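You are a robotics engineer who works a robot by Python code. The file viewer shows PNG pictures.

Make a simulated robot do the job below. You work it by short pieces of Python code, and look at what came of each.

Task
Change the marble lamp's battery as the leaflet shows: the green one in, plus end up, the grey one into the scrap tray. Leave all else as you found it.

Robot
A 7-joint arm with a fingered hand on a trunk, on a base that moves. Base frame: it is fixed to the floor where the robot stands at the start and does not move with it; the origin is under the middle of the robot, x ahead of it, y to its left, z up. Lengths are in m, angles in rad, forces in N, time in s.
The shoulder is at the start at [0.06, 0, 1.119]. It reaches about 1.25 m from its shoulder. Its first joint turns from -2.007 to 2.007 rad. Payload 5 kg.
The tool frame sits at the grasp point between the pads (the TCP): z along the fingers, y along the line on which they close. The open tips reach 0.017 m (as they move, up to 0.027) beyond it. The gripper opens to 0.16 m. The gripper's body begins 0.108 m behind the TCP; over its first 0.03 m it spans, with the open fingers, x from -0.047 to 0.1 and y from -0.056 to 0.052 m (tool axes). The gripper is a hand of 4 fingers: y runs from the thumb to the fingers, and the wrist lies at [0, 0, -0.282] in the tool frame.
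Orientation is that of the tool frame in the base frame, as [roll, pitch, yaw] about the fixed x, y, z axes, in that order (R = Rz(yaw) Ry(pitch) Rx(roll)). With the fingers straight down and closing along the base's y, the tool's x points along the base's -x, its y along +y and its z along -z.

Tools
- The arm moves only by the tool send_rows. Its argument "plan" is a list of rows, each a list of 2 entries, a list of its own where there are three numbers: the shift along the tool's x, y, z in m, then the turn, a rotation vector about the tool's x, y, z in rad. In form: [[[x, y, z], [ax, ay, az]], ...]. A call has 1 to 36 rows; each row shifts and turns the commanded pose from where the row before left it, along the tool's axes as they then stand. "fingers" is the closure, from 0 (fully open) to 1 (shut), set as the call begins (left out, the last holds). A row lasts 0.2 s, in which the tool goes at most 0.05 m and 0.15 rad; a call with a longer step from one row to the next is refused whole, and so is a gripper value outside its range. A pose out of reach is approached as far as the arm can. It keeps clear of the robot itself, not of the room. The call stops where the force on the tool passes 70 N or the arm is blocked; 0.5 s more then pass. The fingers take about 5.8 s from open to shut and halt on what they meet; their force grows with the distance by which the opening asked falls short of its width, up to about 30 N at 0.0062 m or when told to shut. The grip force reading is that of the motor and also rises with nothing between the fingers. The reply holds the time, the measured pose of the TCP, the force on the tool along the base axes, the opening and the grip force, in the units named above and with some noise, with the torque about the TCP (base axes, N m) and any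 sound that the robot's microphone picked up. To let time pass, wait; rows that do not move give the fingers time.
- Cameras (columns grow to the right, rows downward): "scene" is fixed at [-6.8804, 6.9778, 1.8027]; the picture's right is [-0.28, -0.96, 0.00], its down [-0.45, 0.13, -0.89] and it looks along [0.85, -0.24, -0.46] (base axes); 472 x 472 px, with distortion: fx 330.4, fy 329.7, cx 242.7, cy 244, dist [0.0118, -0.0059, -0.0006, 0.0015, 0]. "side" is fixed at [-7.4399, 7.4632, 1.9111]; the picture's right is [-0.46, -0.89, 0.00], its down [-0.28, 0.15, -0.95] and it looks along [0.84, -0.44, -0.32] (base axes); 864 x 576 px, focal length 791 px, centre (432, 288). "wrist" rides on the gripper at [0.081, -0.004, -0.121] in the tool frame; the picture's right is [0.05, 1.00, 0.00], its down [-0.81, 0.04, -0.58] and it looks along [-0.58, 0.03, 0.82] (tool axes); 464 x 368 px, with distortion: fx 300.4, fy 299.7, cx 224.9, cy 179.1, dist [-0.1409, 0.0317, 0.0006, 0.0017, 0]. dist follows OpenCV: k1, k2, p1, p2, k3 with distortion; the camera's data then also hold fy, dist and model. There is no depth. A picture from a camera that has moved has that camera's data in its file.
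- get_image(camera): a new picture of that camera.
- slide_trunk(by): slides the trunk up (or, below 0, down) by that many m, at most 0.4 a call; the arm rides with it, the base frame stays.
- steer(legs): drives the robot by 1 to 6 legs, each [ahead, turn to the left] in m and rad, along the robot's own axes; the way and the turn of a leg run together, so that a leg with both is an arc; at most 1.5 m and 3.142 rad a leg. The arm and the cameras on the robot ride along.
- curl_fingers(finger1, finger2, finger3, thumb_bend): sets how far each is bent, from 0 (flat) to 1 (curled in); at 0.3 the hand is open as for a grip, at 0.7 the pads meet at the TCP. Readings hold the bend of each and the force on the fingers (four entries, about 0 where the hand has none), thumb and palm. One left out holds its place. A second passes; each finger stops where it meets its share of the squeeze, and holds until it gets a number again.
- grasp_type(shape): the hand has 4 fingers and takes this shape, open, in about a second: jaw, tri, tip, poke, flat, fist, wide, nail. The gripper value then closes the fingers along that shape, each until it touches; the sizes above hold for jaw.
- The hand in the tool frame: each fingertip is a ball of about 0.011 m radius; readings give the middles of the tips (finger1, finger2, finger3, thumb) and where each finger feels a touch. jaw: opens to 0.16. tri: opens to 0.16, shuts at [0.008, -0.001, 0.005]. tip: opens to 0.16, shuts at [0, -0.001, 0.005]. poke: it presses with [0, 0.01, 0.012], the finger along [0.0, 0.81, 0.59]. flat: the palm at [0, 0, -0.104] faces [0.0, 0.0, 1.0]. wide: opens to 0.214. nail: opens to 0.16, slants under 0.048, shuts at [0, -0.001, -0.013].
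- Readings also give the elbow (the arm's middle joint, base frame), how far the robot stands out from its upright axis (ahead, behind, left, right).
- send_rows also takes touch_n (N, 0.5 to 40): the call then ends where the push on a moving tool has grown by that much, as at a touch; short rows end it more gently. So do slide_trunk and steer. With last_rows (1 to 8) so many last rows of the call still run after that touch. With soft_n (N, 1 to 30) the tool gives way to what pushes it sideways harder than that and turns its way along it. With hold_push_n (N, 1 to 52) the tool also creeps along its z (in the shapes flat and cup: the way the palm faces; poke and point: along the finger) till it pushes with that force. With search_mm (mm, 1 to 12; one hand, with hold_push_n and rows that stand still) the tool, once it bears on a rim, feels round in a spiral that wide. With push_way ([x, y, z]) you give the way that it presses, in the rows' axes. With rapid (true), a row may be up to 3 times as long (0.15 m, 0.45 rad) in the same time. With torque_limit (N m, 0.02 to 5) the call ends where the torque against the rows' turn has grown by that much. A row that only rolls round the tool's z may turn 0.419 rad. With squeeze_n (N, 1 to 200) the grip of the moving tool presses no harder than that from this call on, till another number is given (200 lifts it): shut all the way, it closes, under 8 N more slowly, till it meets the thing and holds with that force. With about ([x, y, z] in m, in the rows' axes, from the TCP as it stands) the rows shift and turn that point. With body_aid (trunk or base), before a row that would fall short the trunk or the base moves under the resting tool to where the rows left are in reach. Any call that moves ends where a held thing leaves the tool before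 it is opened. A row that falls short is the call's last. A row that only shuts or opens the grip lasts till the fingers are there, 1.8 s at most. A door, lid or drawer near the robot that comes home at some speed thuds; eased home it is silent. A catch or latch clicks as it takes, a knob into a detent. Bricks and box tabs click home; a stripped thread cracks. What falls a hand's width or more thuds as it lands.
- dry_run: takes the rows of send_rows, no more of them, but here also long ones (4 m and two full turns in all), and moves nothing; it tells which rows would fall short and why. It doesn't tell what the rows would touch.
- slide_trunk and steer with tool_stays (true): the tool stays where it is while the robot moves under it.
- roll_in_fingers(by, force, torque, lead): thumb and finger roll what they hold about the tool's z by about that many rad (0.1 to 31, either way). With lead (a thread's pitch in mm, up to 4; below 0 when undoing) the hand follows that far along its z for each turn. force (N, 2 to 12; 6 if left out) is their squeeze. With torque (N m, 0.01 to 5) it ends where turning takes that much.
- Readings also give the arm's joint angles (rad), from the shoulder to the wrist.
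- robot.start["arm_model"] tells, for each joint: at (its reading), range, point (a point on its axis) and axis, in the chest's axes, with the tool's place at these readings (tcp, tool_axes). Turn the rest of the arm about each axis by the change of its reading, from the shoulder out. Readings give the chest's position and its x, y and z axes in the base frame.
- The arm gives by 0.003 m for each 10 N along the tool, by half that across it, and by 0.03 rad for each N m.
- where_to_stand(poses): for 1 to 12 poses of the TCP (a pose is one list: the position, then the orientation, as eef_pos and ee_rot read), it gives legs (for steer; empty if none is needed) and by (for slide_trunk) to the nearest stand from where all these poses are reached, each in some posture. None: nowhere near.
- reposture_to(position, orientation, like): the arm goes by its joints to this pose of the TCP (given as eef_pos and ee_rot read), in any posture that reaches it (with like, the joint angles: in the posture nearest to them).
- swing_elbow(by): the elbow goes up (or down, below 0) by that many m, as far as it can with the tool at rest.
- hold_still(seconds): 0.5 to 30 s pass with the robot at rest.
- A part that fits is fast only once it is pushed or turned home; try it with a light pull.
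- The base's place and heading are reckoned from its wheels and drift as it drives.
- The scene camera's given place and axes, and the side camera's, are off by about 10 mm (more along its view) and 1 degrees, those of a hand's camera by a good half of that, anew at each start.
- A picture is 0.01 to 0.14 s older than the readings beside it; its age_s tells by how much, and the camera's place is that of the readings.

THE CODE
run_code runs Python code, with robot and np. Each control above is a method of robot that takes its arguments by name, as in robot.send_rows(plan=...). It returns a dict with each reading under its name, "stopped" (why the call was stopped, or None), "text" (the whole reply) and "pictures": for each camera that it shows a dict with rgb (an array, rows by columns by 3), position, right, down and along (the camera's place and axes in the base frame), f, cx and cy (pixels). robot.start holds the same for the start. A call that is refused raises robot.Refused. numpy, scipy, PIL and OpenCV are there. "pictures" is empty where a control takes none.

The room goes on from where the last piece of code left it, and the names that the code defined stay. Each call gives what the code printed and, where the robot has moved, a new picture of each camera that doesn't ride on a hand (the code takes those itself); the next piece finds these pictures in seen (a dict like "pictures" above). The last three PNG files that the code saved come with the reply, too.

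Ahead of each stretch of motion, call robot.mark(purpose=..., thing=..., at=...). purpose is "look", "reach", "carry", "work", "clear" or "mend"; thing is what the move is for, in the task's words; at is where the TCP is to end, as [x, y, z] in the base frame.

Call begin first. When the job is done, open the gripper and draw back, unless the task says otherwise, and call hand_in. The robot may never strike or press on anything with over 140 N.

Request:
begin()

```text
The code runs in /workdir/runs/start0.
time_s: 0.0
eef_pos: [0.3599, -0.5276, 0.9681]
ee_rot: [3.14, 0.0, -3.141]
wrist_force: [0.3, 0.2, -0.4]
torque: [0.01, 0.02, 0.02]
gripper_width: 0.1598
grip_force: 0.1
shape: jaw
bend: [0.3, 0.3, 0.3, 0.3]
finger forces: [0.0, 0.0, 0.1, 0.0, 0.1, 0.1]
fingertips: [[0.0304, 0.0901, 0.0068], [0.0003, 0.0895, 0.0071], [-0.031, 0.0894, 0.0068], [-0.0002, -0.0921, 0.0041]]
joint angles: [1.44, 0.489, 0.482, 1.923, -0.307, 0.801, -2.36]
elbow: [0.1144, -0.2655, 1.5419]
trunk travel left (down, up): [-0.474, 0.516]
robot x, y, heading: [-0.0048, 0.0009, -0.004]
stands out: [0.428, 0.31, 0.35, 0.636]
chest position: [0.0003, -0.0001, 1.1187]
chest axes: [[1.0, 0.0, 0.0], [0.0, 1.0, 0.0002], [0.0, -0.0002, 1.0]]
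at 0 s; pictures: scene, side
```

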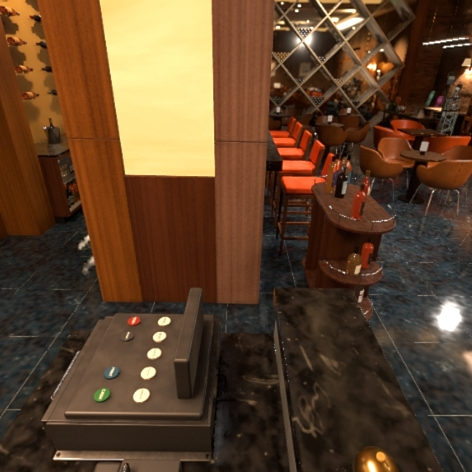

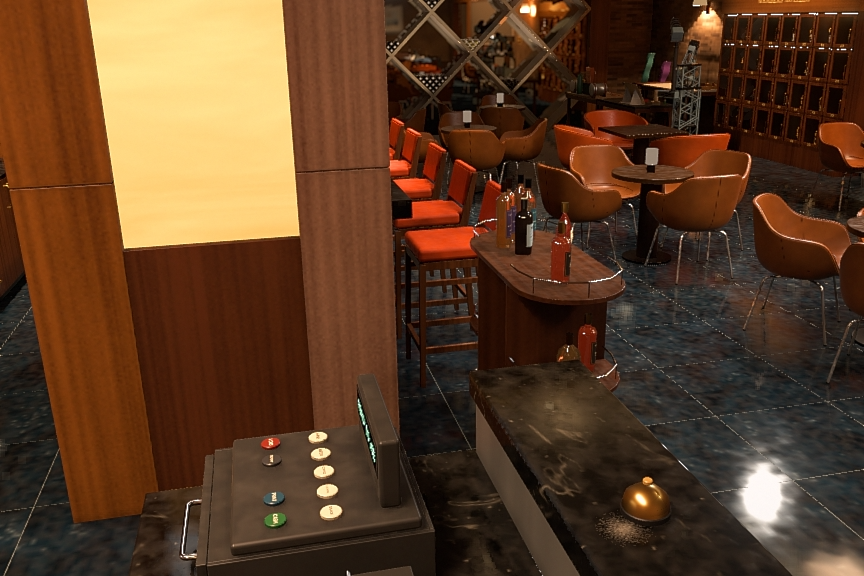

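```python
from PIL import Image
import json
print(robot.start.keys())
print(robot.start['arm_model'])
w=robot.get_image(camera='wrist')
print(w.keys())
print({k:v for k,v in w['pictures']['wrist'].items() if k!='rgb'})
def save(p,name,scale=2,crop=None):
    im=Image.fromarray(np.asarray(p['rgb']).astype(np.uint8))
    if crop: im=im.crop(crop)
    im=im.resize((int(im.width*scale),int(im.height*scale)),Image.LANCZOS)
    im.save(name)
save(w['pictures']['wrist'],'w.png',2)
s=robot.start['pictures']['side']
save(s,'s.png',5,(560,0,800,160))
save(robot.start['pictures']['scene'],'c.png',8,(372,60,472,160))
```

```text
dict_keys(['stopped', 'text', 'time_s', 'eef_pos', 'ee_rot', 'wrist_force', 'torque', 'gripper_width', 'grip_force', 'shape', 'bend', 'finger forces', 'fingertips', 'joint angles', 'elbow', 'trunk travel left (down, up)', 'robot x, y, heading', 'stands out', 'chest position', 'chest axes', 'pictures', 'arm_model'])
{'at': [1.4392, 0.48939, 0.48189, 1.92388, -0.30753, 0.80041, -2.35986], 'range': [[-1.95477, 1.95477], [-0.31416, 2.70526], [-2.56563, 2.56563], [0.03491, 2.56563], [-2.86234, 2.86234], [-2.00713, 2.00713], [-3.00197, 3.00197]], 'point': [[0.06, 0.0002, -0.0999], [0.06, 0.0002, 0.0001], [0.0692, -0.0696, 0.1323], [0.115, -0.2633, 0.4227], [0.2005, -0.368, 0.3497], [0.3591, -0.5276, 0.1316], [0.3592, -0.5276, 0.0616]], 'axis': [[0.0, -0.0002, -1.0], [0.9914, 0.1312, 0.0], [0.0616, -0.4659, 0.8827], [0.8248, 0.5218, 0.2178], [0.5061, -0.5095, -0.6959], [0.7098, 0.7044, 0.0005], [0.0008, -0.0001, -1.0]], 'slides': [False, False, False, False, False, False, False], 'tcp': [0.3593, -0.5276, -0.1501], 'tool_axes': [[-1.0, 0.0001, -0.0008], [0.0001, 1.0, -0.0001], [0.0008, -0.0001, -1.0]]}
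dict_keys(['stopped', 'text', 'taken', 'pictures'])
{'position': array([ 0.28  , -0.5313,  1.0899]), 'right': array([-5.190e-02,  9.987e-01,  9.000e-04]), 'down': array([0.8154, 0.0419, 0.5775]), 'along': array([ 0.5767,  0.0307, -0.8165]), 'f': 300.4, 'cx': 224.9, 'cy': 179.1, 'fy': 299.7, 'dist': array([-0.1409,  0.0317,  0.0006,  0.0017,  0.    ]), 'model': 'radial', 'age_s': 0.095}
at 0 s; pictures: w.png, s.png, c.png
```

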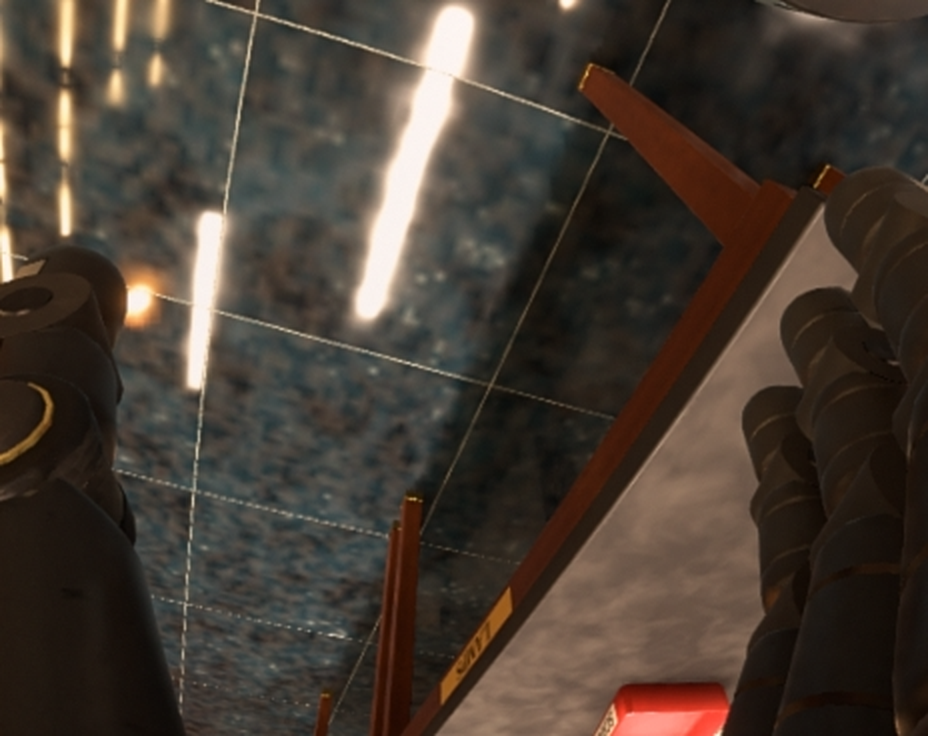

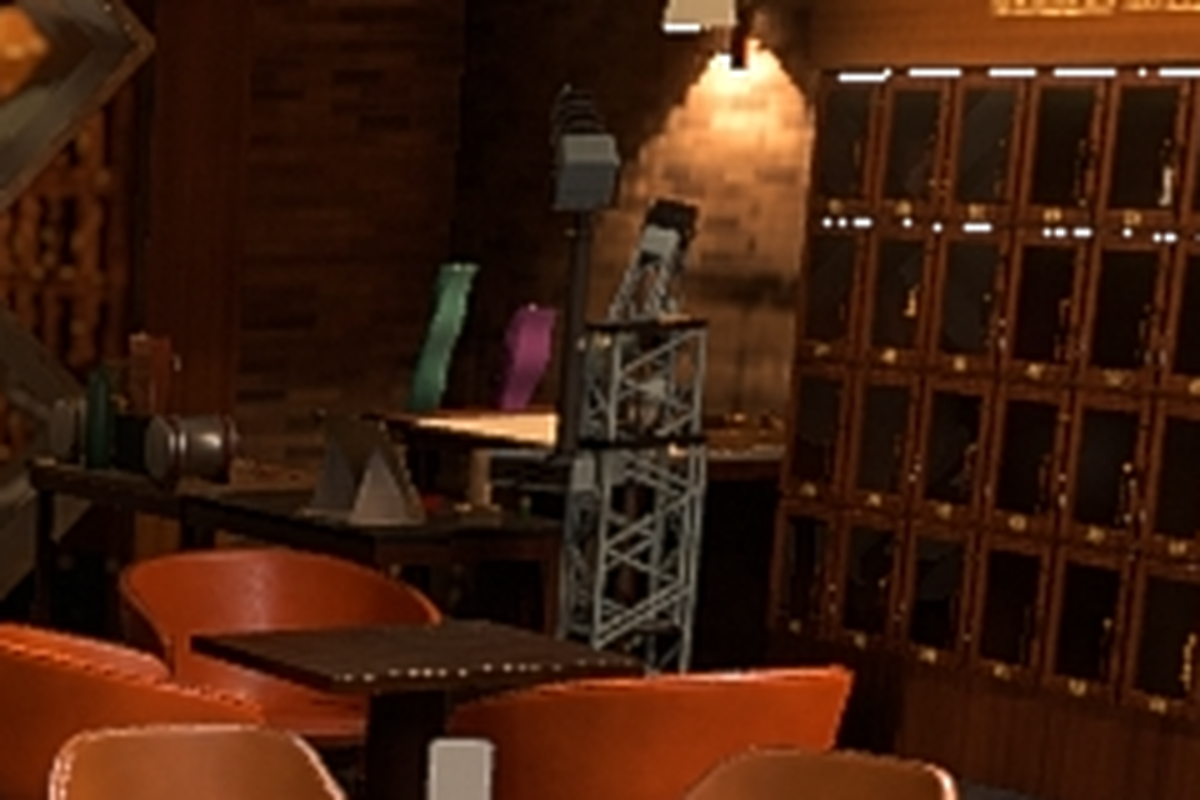

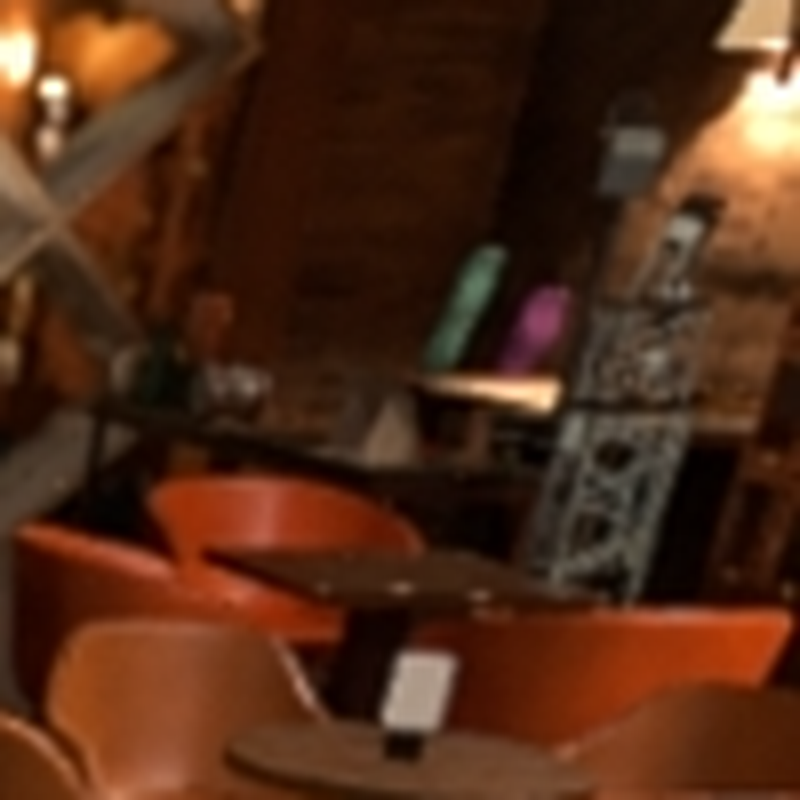

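```python
import cv2
from scipy.spatial.transform import Rotation as Rot
def ray(p,u,v):
    K=np.array([[p['f'],0,p['cx']],[0,p.get('fy',p['f']),p['cy']],[0,0,1.]])
    d=np.array(p.get('dist',np.zeros(5)),float)
    x,y=cv2.undistortPointsIter(np.array([[[u,v]]],float),K,d,None,None,(cv2.TERM_CRITERIA_COUNT|cv2.TERM_CRITERIA_EPS,50,1e-9))[0,0]
    r=np.array(p['along'])+x*np.array(p['right'])+y*np.array(p['down'])
    return np.array(p['position'],float),r/np.linalg.norm(r)
def onz(p,u,v,z):
    o,r=ray(p,u,v); return o+r*(z-o[2])/r[2]
def proj(p,X):
    X=np.atleast_2d(np.array(X,float))-np.array(p['position'])
    C=np.stack([X@np.array(p['right']),X@np.array(p['down']),X@np.array(p['along'])],1)
    K=np.array([[p['f'],0,p['cx']],[0,p.get('fy',p['f']),p['cy']],[0,0,1.]])
    return cv2.projectPoints(C,np.zeros(3),np.zeros(3),K,np.array(p.get('dist',np.zeros(5)),float))[0][:,0]
def tri(obs):
    A=np.zeros((3,3));b=np.zeros(3);rs=[ray(*o) for o in obs]
    for o,r in rs:
        M=np.eye(3)-np.outer(r,r);A+=M;b+=M@o
    X=np.linalg.solve(A,b)
    return X,[float(np.linalg.norm(np.cross(X-o,r))) for o,r in rs]
np.set_printoptions(precision=4,suppress=True)
w0=w['pictures']['wrist']
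print('foot',onz(w0,295,37,0),onz(w0,412,88,0),onz(w0,207,248,0),onz(w0,198,262,0),onz(w0,163,348,0))
for z in (0.7,0.75,0.8):
    print(z,onz(w0,412,100,z),onz(w0,220,367,z),onz(w0,335,345,z))
for uv in [(560+440/5,535/5),(560+190/5,497/5),(560+380/5,535/5),(560+480/5,510/5),(560+385/5,522/5),(560+430/5,505/5),(560+525/5,515/5)]:
    print(uv,[onz(s,*uv,z) for z in (0.7,0.75)])
print(proj(s,[[0,0,1.119],[0.1144,-0.2655,1.5419],[0.36,-0.5276,0.968],[0,0,0]]))
```

```text
foot [ 0.4398 -0.2818  0.    ] [0.5801 0.209  0.    ] [ 1.5072 -0.5627  0.    ] [ 1.6273 -0.6116  0.    ] [ 2.7465 -0.9041  0.    ]
0.7 [ 0.4044 -0.2598  0.7   ] [ 1.286  -0.4949  0.7   ] [ 1.1288 -0.1677  0.7   ]
0.75 [ 0.3885 -0.2946  0.75  ] [ 1.157  -0.4996  0.75  ] [ 1.02   -0.2144  0.75  ]
0.8 [ 0.3725 -0.3294  0.8   ] [ 1.028  -0.5042  0.8   ] [ 0.9111 -0.261   0.8   ]
(648.0, 107.0) [array([ 1.7824, -1.005 ,  0.7   ]), array([ 1.4016, -0.6554,  0.75  ])]
(598.0, 99.4) [array([ 3.1001, -1.1229,  0.7   ]), array([ 2.665 , -0.7685,  0.75  ])]
(636.0, 107.0) [array([ 1.8656, -0.8457,  0.7   ]), array([ 1.4814, -0.5027,  0.75  ])]
(656.0, 102.0) [array([ 2.32  , -1.6566,  0.7   ]), array([ 1.917 , -1.2801,  0.75  ])]
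(637.0, 104.4) [array([ 2.1623, -1.1265,  0.7   ]), array([ 1.7658, -0.7719,  0.75  ])]
(646.0, 101.0) [array([ 2.5222, -1.6312,  0.7   ]), array([ 2.1109, -1.2558,  0.75  ])]
(665.0, 103.0) [array([ 2.13  , -1.6675,  0.7   ]), array([ 1.735 , -1.2906,  0.75  ])]
[[688.4792  89.3355]
 [701.0963  52.9747]
 [697.0501  97.7046]
 [679.4456 179.1412]]
at 0 s; pictures: none, as the robot has not moved
```

```python
from scipy.spatial.transform import Slerp
last=robot.start
def pose(r=None):
    r=r or last
    return np.array(r['eef_pos'],float),Rot.from_euler('xyz',r['ee_rot'])
R0=Rot.from_matrix(np.diag([-1.,1,-1]))
def down(head,tilt=0.):
    # head: where the camera looks (base yaw); tilt>0 swings the fingers toward head
    return Rot.from_euler('z',head)*Rot.from_euler('y',-tilt)*R0
def rows_for(way,step=0.04,astep=0.12,start=None,ease=True):
    p,R=start or pose()
    P=[p]+[np.array(a,float) for a,b in way]; Rs=[R]
    for a,b in way: Rs.append(b if b is not None else Rs[-1])
    cost=[max(np.linalg.norm(P[i+1]-P[i])/step,(Rs[i].inv()*Rs[i+1]).magnitude()/astep,1e-6) for i in range(len(way))]
    rows=[];pp,RR=p,R
    for i,c in enumerate(cost):
        n=max(1,int(np.ceil(c)))
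        sl=Slerp([0,1],Rot.concatenate([Rs[i],Rs[i+1]]))
        for k in range(1,n+1):
            t=k/n; q=P[i]*(1-t)+P[i+1]*t; Q=sl(t)
            rows.append([RR.inv().apply(q-pp).tolist(),(RR.inv()*Q).as_rotvec().tolist()]);pp,RR=q,Q
    return rows
def show(r):
    print({k:r[k] for k in ('stopped','time_s','eef_pos','ee_rot','wrist_force','torque','gripper_width','grip_force','finger forces','joint angles') if k in r})
def go(way,step=0.04,astep=0.12,extra=0,verbose=False,**kw):
    global last
    rows=rows_for(way,step,astep)+[[[0,0,0],[0,0,0]]]*extra
    assert len(rows)<=36,len(rows)
    last=robot.send_rows(plan=rows,**kw)
    if verbose: print(last['text'])
    else: show(last)
    return last
def dry(way,**k):
    print(robot.dry_run(plan=rows_for(way,**k))['text'])
pics={}
def snap(name,scale=2,n=1):
    ps=[robot.get_image(camera='wrist')['pictures']['wrist'] for i in range(n)]
    p=dict(ps[-1]); p['rgb']=np.mean([np.asarray(q['rgb'],float) for q in ps],0)
    for k in ('position','right','down','along'): p[k]=np.mean([q[k] for q in ps],0)
    pics[name]=p
    view(name,scale); return p
def view(name,scale=2,crop=None,out=None,gamma=1.0):
    # shown turned by 180 deg; crop in turned pixel coords
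    a=np.asarray(pics[name]['rgb'],float)[::-1,::-1]
    a=255*(a/255)**gamma
    im=Image.fromarray(np.clip(a+.5,0,255).astype(np.uint8))
    if crop: im=im.crop(crop)
    im.resize((int(im.width*scale),int(im.height*scale)),Image.BICUBIC).save(out or name+'.png')
def px(x,y,scale=2,crop=(0,0)):
    # shown coords -> raw pixel coords
    return 463-((x+.5)/scale-.5+crop[0]),367-((y+.5)/scale-.5+crop[1])
way=[([0.62,-0.60,1.20],down(0.85,0.2))]
dry(way)
robot.mark(purpose='look',thing='marble lamp, leaflet and batteries',at=way[-1][0])
go(way)
snap('a',2,4)
```

```text
every row is in reach
fingertips at the last pose, as now bent (base frame): [[0.533, -0.562, 1.188], [0.553, -0.539, 1.194], [0.572, -0.517, 1.2], [0.689, -0.66, 1.197]]
{'stopped': None, 'time_s': 2.4, 'eef_pos': [0.6189, -0.6006, 1.2014], 'ee_rot': [3.141, 0.201, -2.292], 'wrist_force': [0.8, 0.6, 0.5], 'torque': [-0.01, 0.0, 0.02], 'gripper_width': 0.1598, 'grip_force': 0.1, 'finger forces': [0.0, 0.0, 0.1, 0.0, 0.0, 0.1], 'joint angles': [1.25, 0.85, 0.885, 0.904, -0.422, 1.58, -3.011]}
at 2 s; pictures: scene, side, a.png
```

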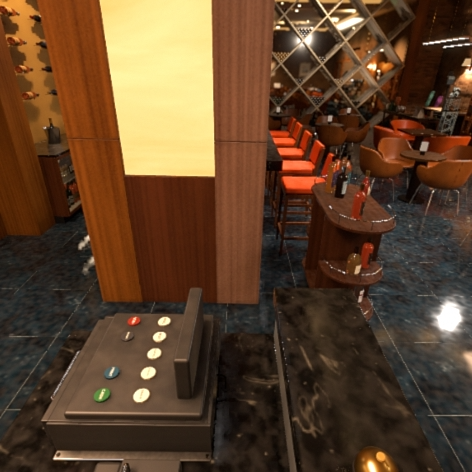

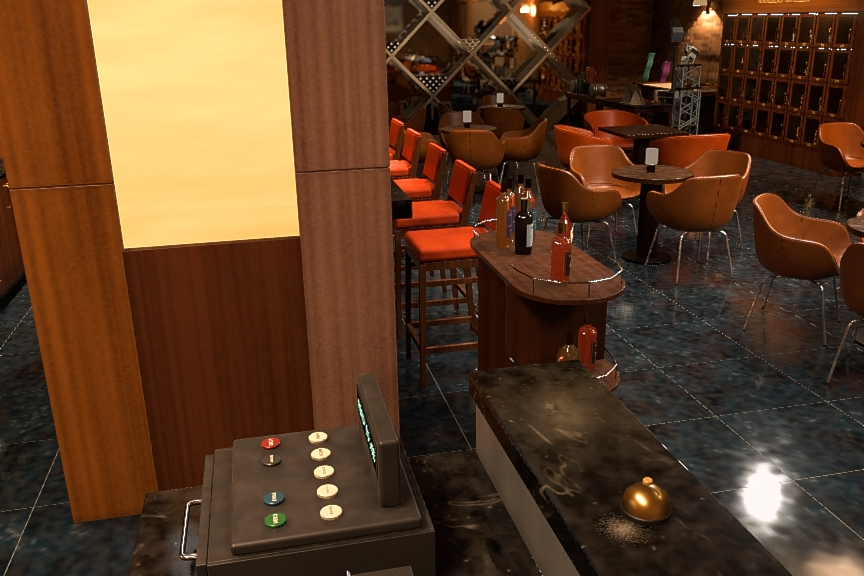

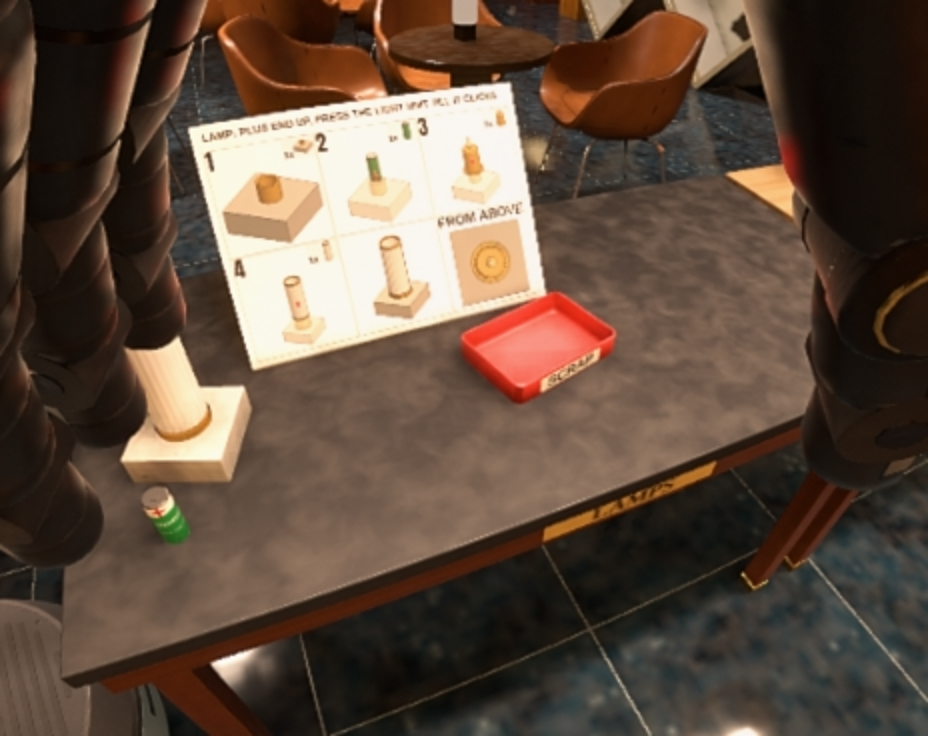

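```python
snap('a',2,12)
view('a',6,(85,35,285,190),'a1.png',gamma=1.8)
view('a',7,(40,155,140,285),'a2.png',gamma=1.2)
a=pics['a']
print('corner',tri([(w0,412,102),(a,*px(62,678))]))
print('label L',tri([(w0,255,294),(a,*px(543,530))]),tri([(w0,221,352),(a,*px(716,462))]))
for z in (0.72,0.75):
    print(z)
    for n,xy in dict(bat=(176,535),b1=(132,482),b2=(232,481),b3=(251,408),l1=(252,370),l2=(548,293),t1=(520,402),t2=(612,352),t3=(468,357),c=(62,678),c2=(65,570),c3=(800,415),c4=(725,175)).items(): print(n,onz(a,*px(*xy),z))
```

```text
corner (array([ 0.3774, -0.328 ,  0.7892]), [0.005762505930394769, 0.005762505930394713])
label L (array([ 0.8506, -0.4373,  0.7109]), [0.001732558862396576, 0.0017325588623965515]) (array([ 1.0676, -0.5079,  0.7427]), [0.008037834719322567, 0.008037834719322866])
0.72
bat [ 0.5099 -0.1962  0.72  ]
b1 [ 0.4896 -0.088   0.72  ]
b2 [ 0.5935 -0.1626  0.72  ]
b3 [ 0.6629 -0.061   0.72  ]
l1 [0.6949 0.0105 0.72  ]
l2 [ 1.1644 -0.1137  0.72  ]
t1 [ 0.9583 -0.2754  0.72  ]
t2 [ 1.1366 -0.2823  0.72  ]
t3 [ 0.9593 -0.1594  0.72  ]
c [ 0.3551 -0.2886  0.72  ]
c2 [ 0.3878 -0.1654  0.72  ]
c3 [ 1.2504 -0.5379  0.72  ]
c4 [ 1.8428 -0.0164  0.72  ]
0.75
bat [ 0.5121 -0.221   0.75  ]
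b1 [ 0.4929 -0.1184  0.75  ]
b2 [ 0.5915 -0.1892  0.75  ]
b3 [ 0.6573 -0.0927  0.75  ]
l1 [ 0.6877 -0.025   0.75  ]
l2 [ 1.133  -0.1427  0.75  ]
t1 [ 0.9376 -0.2962  0.75  ]
t2 [ 1.1067 -0.3027  0.75  ]
t3 [ 0.9384 -0.1862  0.75  ]
c [ 0.3653 -0.3087  0.75  ]
c2 [ 0.3964 -0.1918  0.75  ]
c3 [ 1.2146 -0.5451  0.75  ]
c4 [ 1.7765 -0.0505  0.75  ]
at 2 s; pictures: a.png, a1.png, a2.png
```

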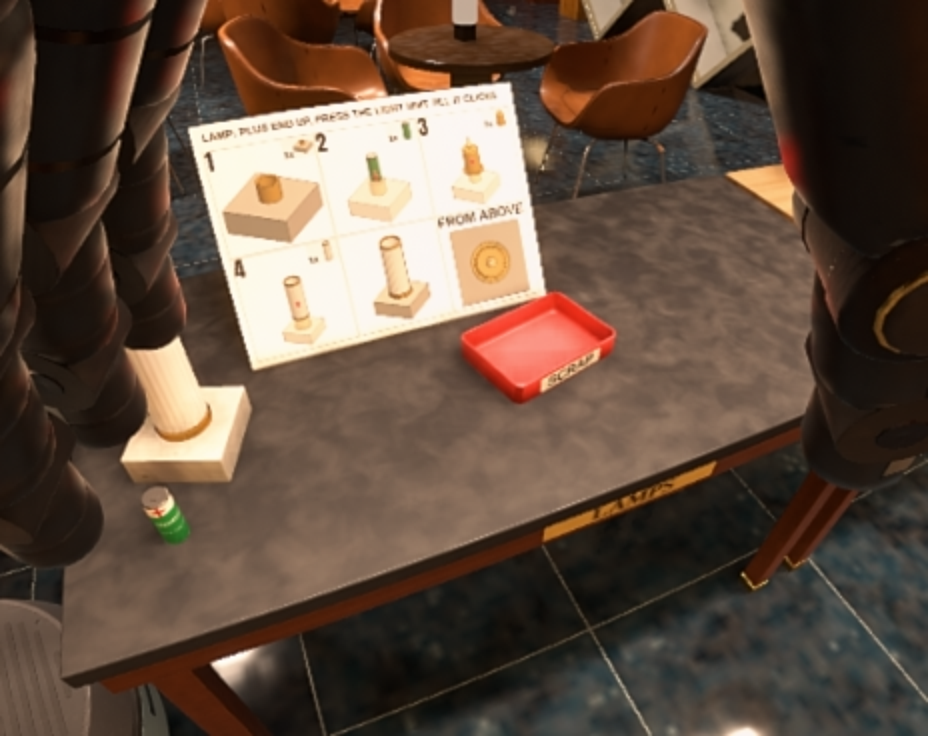

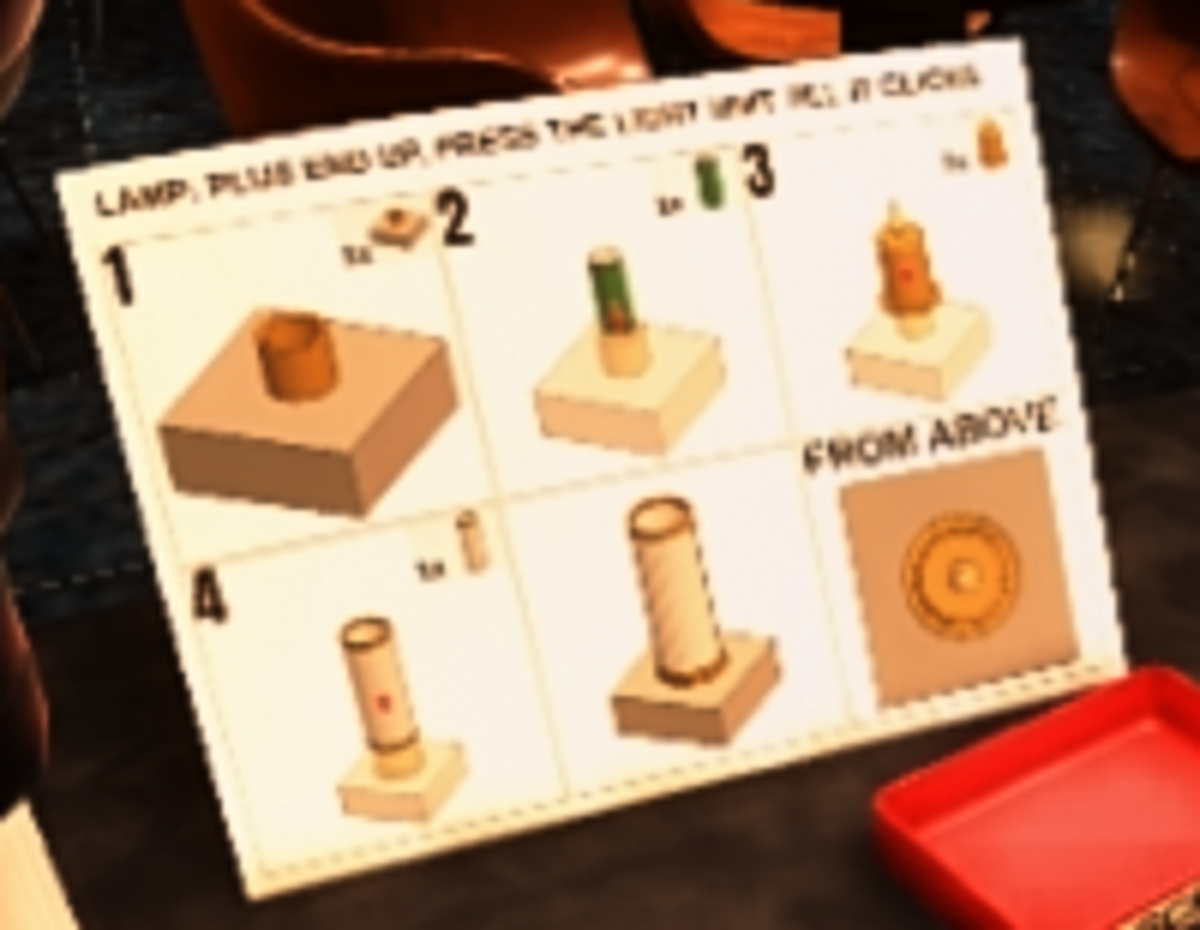

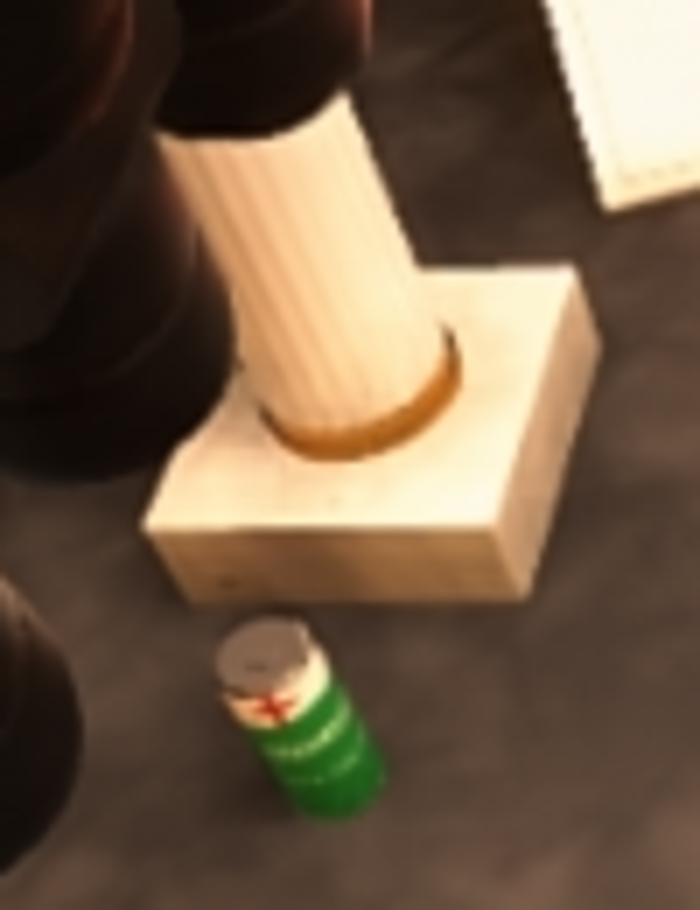

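```python
way=[([0.48,-0.13,1.08],down(0,0))]
dry(way)
robot.mark(purpose='reach',thing='lamp shade',at=way[-1][0])
go(way)
snap('b',2,8)
```

```text
every row is in reach
fingertips at the last pose, as now bent (base frame): [[0.451, -0.04, 1.071], [0.481, -0.04, 1.071], [0.511, -0.04, 1.071], [0.481, -0.222, 1.074]]
{'stopped': None, 'time_s': 5.4, 'eef_pos': [0.4817, -0.1284, 1.0776], 'ee_rot': [-3.133, 0.0, -3.141], 'wrist_force': [0.7, 0.3, -1.0], 'torque': [0.04, 0.0, 0.0], 'gripper_width': 0.1598, 'grip_force': 0.0, 'finger forces': [0.0, 0.0, 0.0, 0.1, 0.0, 0.0], 'joint angles': [1.223, 0.037, 0.951, 2.231, -0.052, 0.885, -1.812]}
at 5 s; pictures: scene, side, b.png
```

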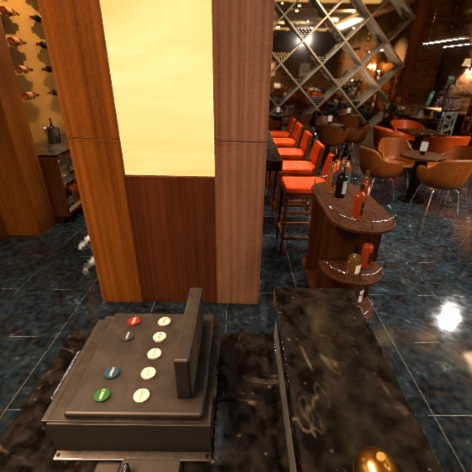

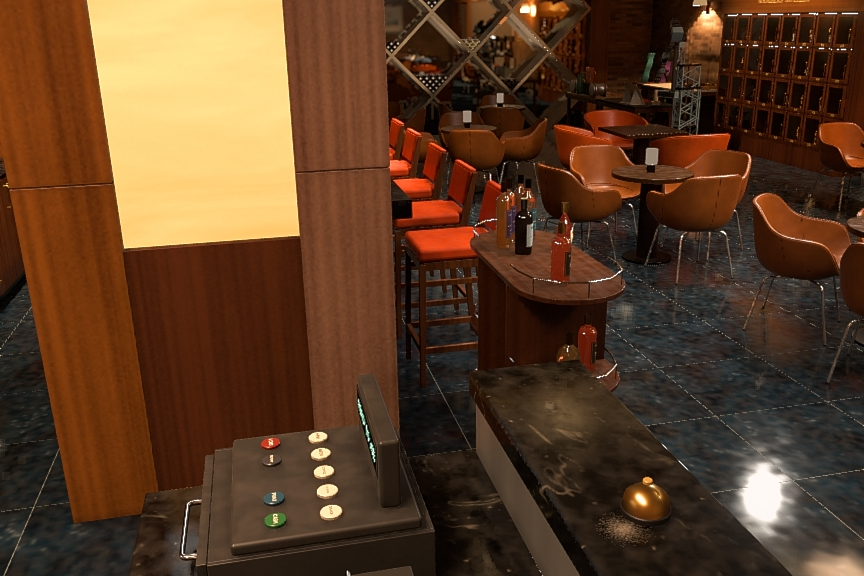

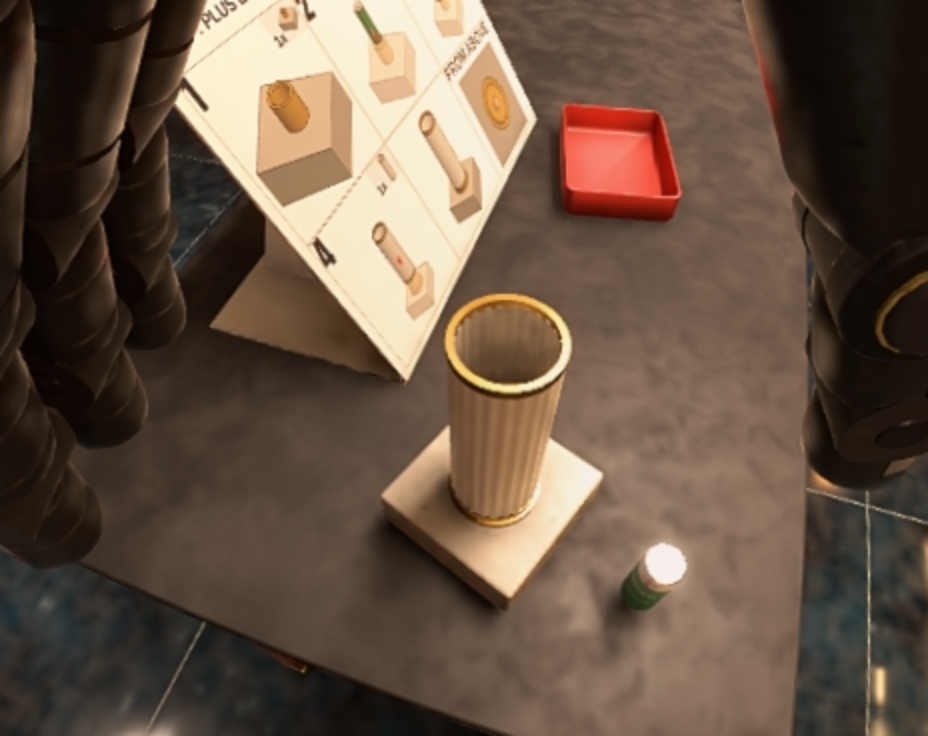

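```python
b=pics['b']
view('b',7,(180,135,355,315),'b1.png',gamma=0.9)
view('b',6,(180,30,355,130),'b2.png',gamma=0.9)
view('a',6,(115,130,320,210),'a3.png',gamma=1.2)
print({k:v for k,v in b.items() if k!='rgb'})
print(last['text'])
```

```text
{'position': array([ 0.4017, -0.1305,  1.1994]), 'right': array([-0.0538,  0.9985, -0.0111]), 'down': array([0.8138, 0.0503, 0.5789]), 'along': array([ 0.5785,  0.0221, -0.8154]), 'f': 300.4, 'cx': 224.9, 'cy': 179.1, 'fy': 299.7, 'dist': array([-0.1409,  0.0317,  0.0006,  0.0017,  0.    ]), 'model': 'radial', 'age_s': 0.075}
time_s: 5.4
eef_pos: [0.4817, -0.1284, 1.0776]
ee_rot: [-3.133, 0.0, -3.141]
wrist_force: [0.7, 0.3, -1.0]
torque: [0.04, 0.0, 0.0]
gripper_width: 0.1598
grip_force: 0.0
shape: jaw
bend: [0.3, 0.3, 0.3, 0.3]
finger forces: [0.0, 0.0, 0.0, 0.1, 0.0, 0.0]
fingertips: [[0.0312, 0.0905, 0.0063], [0.0004, 0.0899, 0.0061], [-0.0298, 0.0895, 0.0061], [-0.0002, -0.0921, 0.0041]]
joint angles: [1.223, 0.037, 0.951, 2.231, -0.052, 0.885, -1.812]
elbow: [0.1065, -0.029, 1.6168]
joints allow a turn about the tool's z of: [4.712, -2.443]
trunk travel left (down, up): [-0.474, 0.516]
robot x, y, heading: [-0.0048, 0.0009, -0.004]
stands out: [0.543, 0.31, 0.35, 0.35]
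chest position: [0.0006, -0.0, 1.1189]
chest axes: [[1.0, -0.0001, -0.0001], [0.0001, 1.0, 0.0003], [0.0001, -0.0003, 1.0]]
at 5 s; pictures: b1.png, b2.png, a3.png
```

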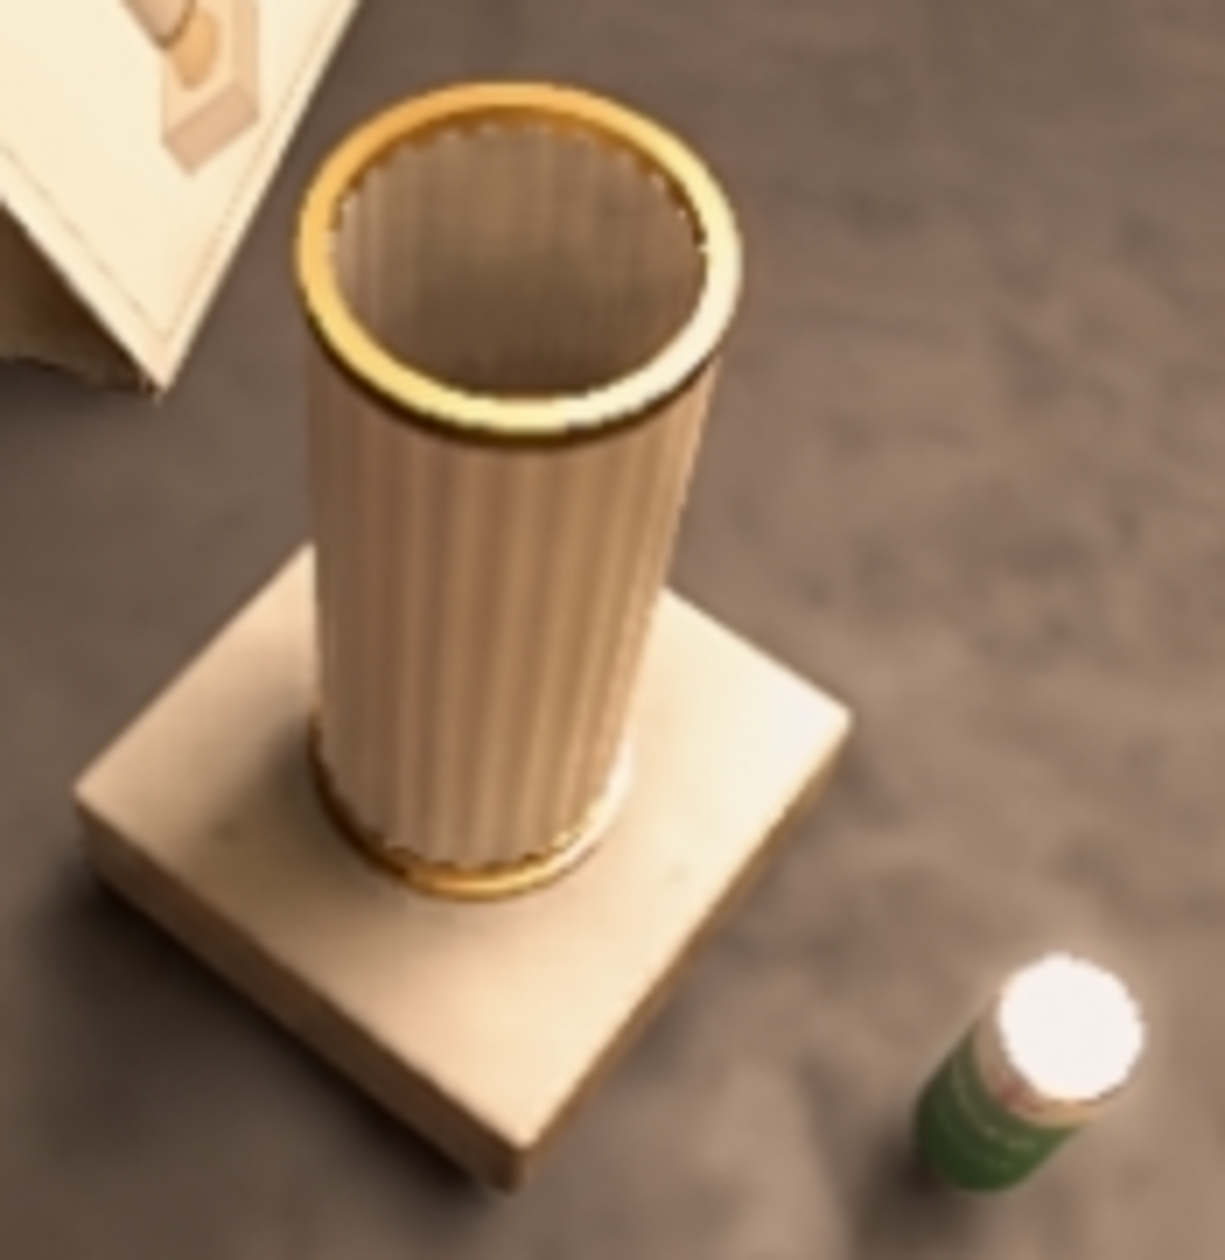

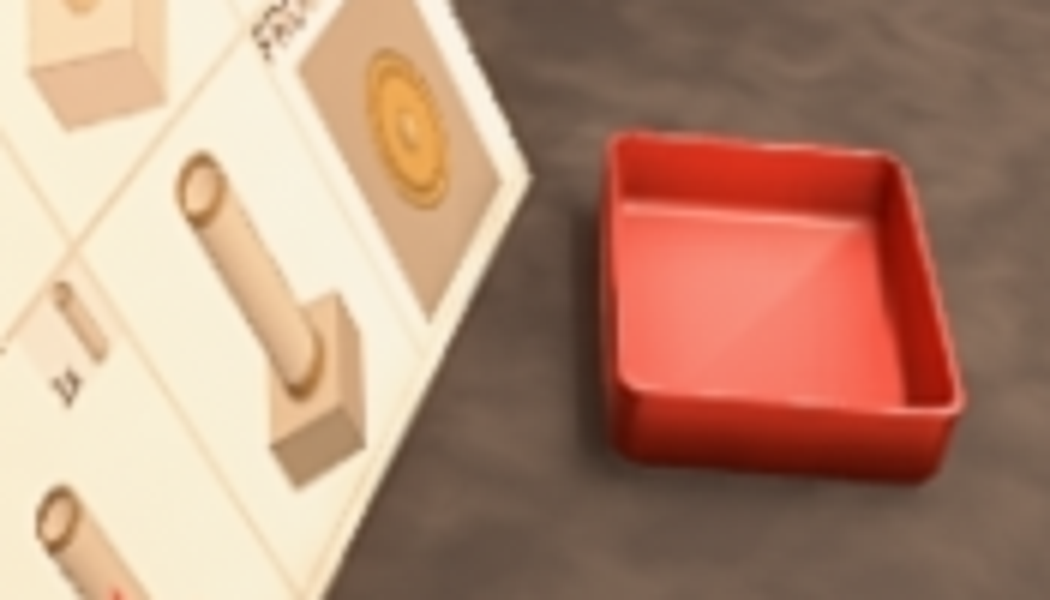

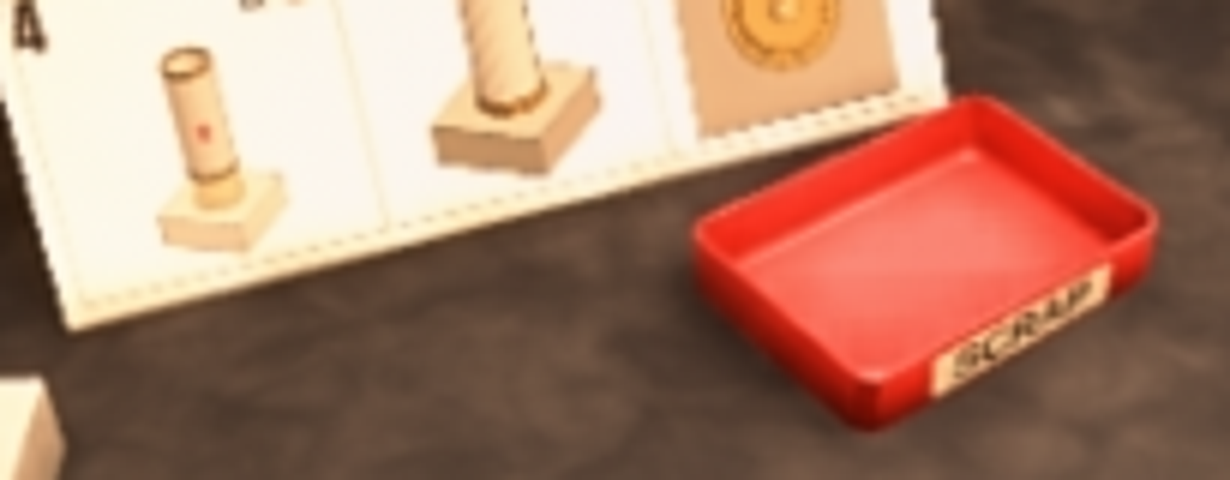

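```python
from scipy.optimize import least_squares
A2=lambda x,y:('a',*px(x,y,7,(40,155))); B1=lambda x,y:('b',*px(x,y,7,(180,135)))
A3=lambda x,y:('a',*px(x,y,6,(115,130))); B2=lambda x,y:('b',*px(x,y,6,(180,30)))
obs=dict(C1=[A2(142,526),B1(523,1150)],C2=[A2(498,527),B1(853,715)],C1b=[A2(190,602),B1(512,1195)],bat=[A2(265,657),B1(1071,1027)],leaf=[A2(607,212),B1(163,392)],
 t1=[A3(695,228),B2(622,386)],t2=[A3(868,382),B2(960,411)],t3=[A3(1158,215),B2(898,154)],t4=[A3(978,96),B2(613,134)])
X={}
for k,o in obs.items():
    X[k],e=tri([(pics[n],u,v) for n,u,v in o]);print(k,X[k],e)
zb=(X['C1'][2]+X['C2'][2])/2
C4=onz(b,*B1(73,793)[1:],zb);C3=onz(a,*A2(575,267)[1:],zb);print(C4,C3,(C4+X['C2'])/2,(C3+X['C1'])/2,np.linalg.norm(X['C1']-X['C2']),np.linalg.norm(X['C1']-C4))
def circ(p,uv,z):
    P=np.array([onz(p,u,v,z)[:2] for u,v in uv])
    r=least_squares(lambda c:np.linalg.norm(P-c[:2],axis=1)-c[2],[*P.mean(0),0.02]);return r.x,np.std(r.fun)
bot=[B1(*q)[1:] for q in [(308,750),(330,825),(400,886),(475,901),(560,878),(615,822),(634,765)]]
top=[B1(*q)[1:] for q in [(297,250),(335,160),(420,98),(515,82),(620,103),(705,168),(741,260),(705,350),(620,413),(520,432),(420,412),(335,345)]]
print('bot',circ(b,bot,zb))
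for z in (0.92,0.93,0.94,0.95,0.96): print(z,circ(b,top,z))
print('bat',circ(b,[B1(*q)[1:] for q in [(1000,1020),(1065,956),(1142,1030),(1075,1098)]],X['bat'][2]))
```

```text
C1 [ 0.5002 -0.1502  0.8198] [0.0020740297631993243, 0.0020740297631993395]
C2 [ 0.591  -0.2148  0.8173] [0.0023747056368382743, 0.0023747056368383225]
C1b [ 0.5008 -0.1504  0.7822] [0.002601390400993301, 0.0026013904009935234]
bat [ 0.5188 -0.2444  0.8435] [0.0021966496746500383, 0.0021966496746499034]
leaf [ 0.6839 -0.0616  0.783 ] [0.0035516180318059276, 0.003551618031805985]
t1 [ 0.9166 -0.2015  0.8132] [0.0029918737952338206, 0.0029918737952339203]
t2 [ 0.9119 -0.3191  0.8149] [0.0034752241719251805, 0.003475224171925049]
t3 [ 1.0786 -0.3209  0.8168] [0.0027508677397672203, 0.0027508677397673157]
t4 [ 1.0816 -0.2053  0.8144] [0.003687983638181678, 0.0036879836381813434]
[ 0.567  -0.0599  0.8185] [ 0.6523 -0.1262  0.8185] [ 0.579  -0.1374  0.8179] [ 0.5762 -0.1382  0.8192] 0.11145803889485302 0.11239028328324287
bot (array([ 0.5818, -0.1372,  0.0323]), np.float64(0.00010710069312107489))
0.92 (array([ 0.6279, -0.1402,  0.0379]), np.float64(0.0004414217086284871))
0.93 (array([ 0.6198, -0.1399,  0.0366]), np.float64(0.0004256227927863822))
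0.94 (array([ 0.6117, -0.1395,  0.0352]), np.float64(0.00040982387694428083))
0.95 (array([ 0.6036, -0.1392,  0.0338]), np.float64(0.00039402496110216967))
0.96 (array([ 0.5955, -0.1388,  0.0325]), np.float64(0.00037822604526005916))
bat (array([ 0.5212, -0.244 ,  0.0128]), np.float64(8.488347408090403e-05))
at 5 s; pictures: none, as the robot has not moved
```

```python
reads={'b':last}
way=[([0.579,-0.137,1.025],down(0,0))]
robot.mark(purpose='reach',thing='lamp shade',at=way[-1][0])
go(way,step=0.02,fingers=0.35)
snap('c',2,8);reads['c']=last
print(last['fingertips'])
def overlay(name,pts3=(),circles=(),scale=2,crop=None,out=None,gamma=0.8,balls=()):
    from PIL import ImageDraw
    out=out or name+'_o.png'; view(name,scale,crop,out,gamma); im=Image.open(out); d=ImageDraw.Draw(im); c0=crop[:2] if crop else (0,0); p=pics[name]
    f=lambda uv:[((463-u-c0[0]+.5)*scale-.5,(367-v-c0[1]+.5)*scale-.5) for u,v in uv]
    t=np.linspace(0,2*np.pi,48)
    for c,r in circles:
        for x,y in f(proj(p,np.array(c)+r*np.stack([np.cos(t),np.sin(t),0*t],1))): d.ellipse([x-1,y-1,x+1,y+1],fill=(0,255,255))
    for c,r in balls:
        v=np.array(c)-p['position'];v/=np.linalg.norm(v);e1=np.cross(v,[0,0,1]);e1/=np.linalg.norm(e1);e2=np.cross(v,e1)
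        for x,y in f(proj(p,np.array(c)+r*(np.outer(np.cos(t),e1)+np.outer(np.sin(t),e2)))): d.ellipse([x-1,y-1,x+1,y+1],fill=(0,255,0))
    if len(pts3):
        for x,y in f(proj(p,pts3)): d.line([x-5,y,x+5,y],fill=(0,0,255));d.line([x,y-5,x,y+5],fill=(0,0,255))
    im.save(out)
def tips(r):
    p,R=pose(r);return p+R.apply(np.array(r['fingertips']))
overlay('c',list(X.values()),[([0.579,-0.137,0.978],0.0305),([0.579,-0.137,0.818],0.0305)],balls=[(t,0.011) for t in tips(last)],scale=3,gamma=0.7)
```

```text
{'stopped': None, 'time_s': 7.0, 'eef_pos': [0.5778, -0.1379, 1.0243], 'ee_rot': [3.14, 0.0, -3.137], 'wrist_force': [-0.1, -0.5, 0.5], 'torque': [0.01, -0.02, 0.05], 'gripper_width': 0.1049, 'grip_force': 0.1, 'finger forces': [0.0, 0.0, 0.0, 0.0, 0.0, 0.0], 'joint angles': [1.004, 0.377, 0.883, 2.061, -0.379, 0.871, -1.48]}
[[0.0299, 0.0607, 0.0056], [-0.0006, 0.0607, 0.0066], [-0.0302, 0.0607, 0.0057], [0.0, -0.0669, 0.0049]]
at 7 s; pictures: scene, side, c.png, c_o.png
```

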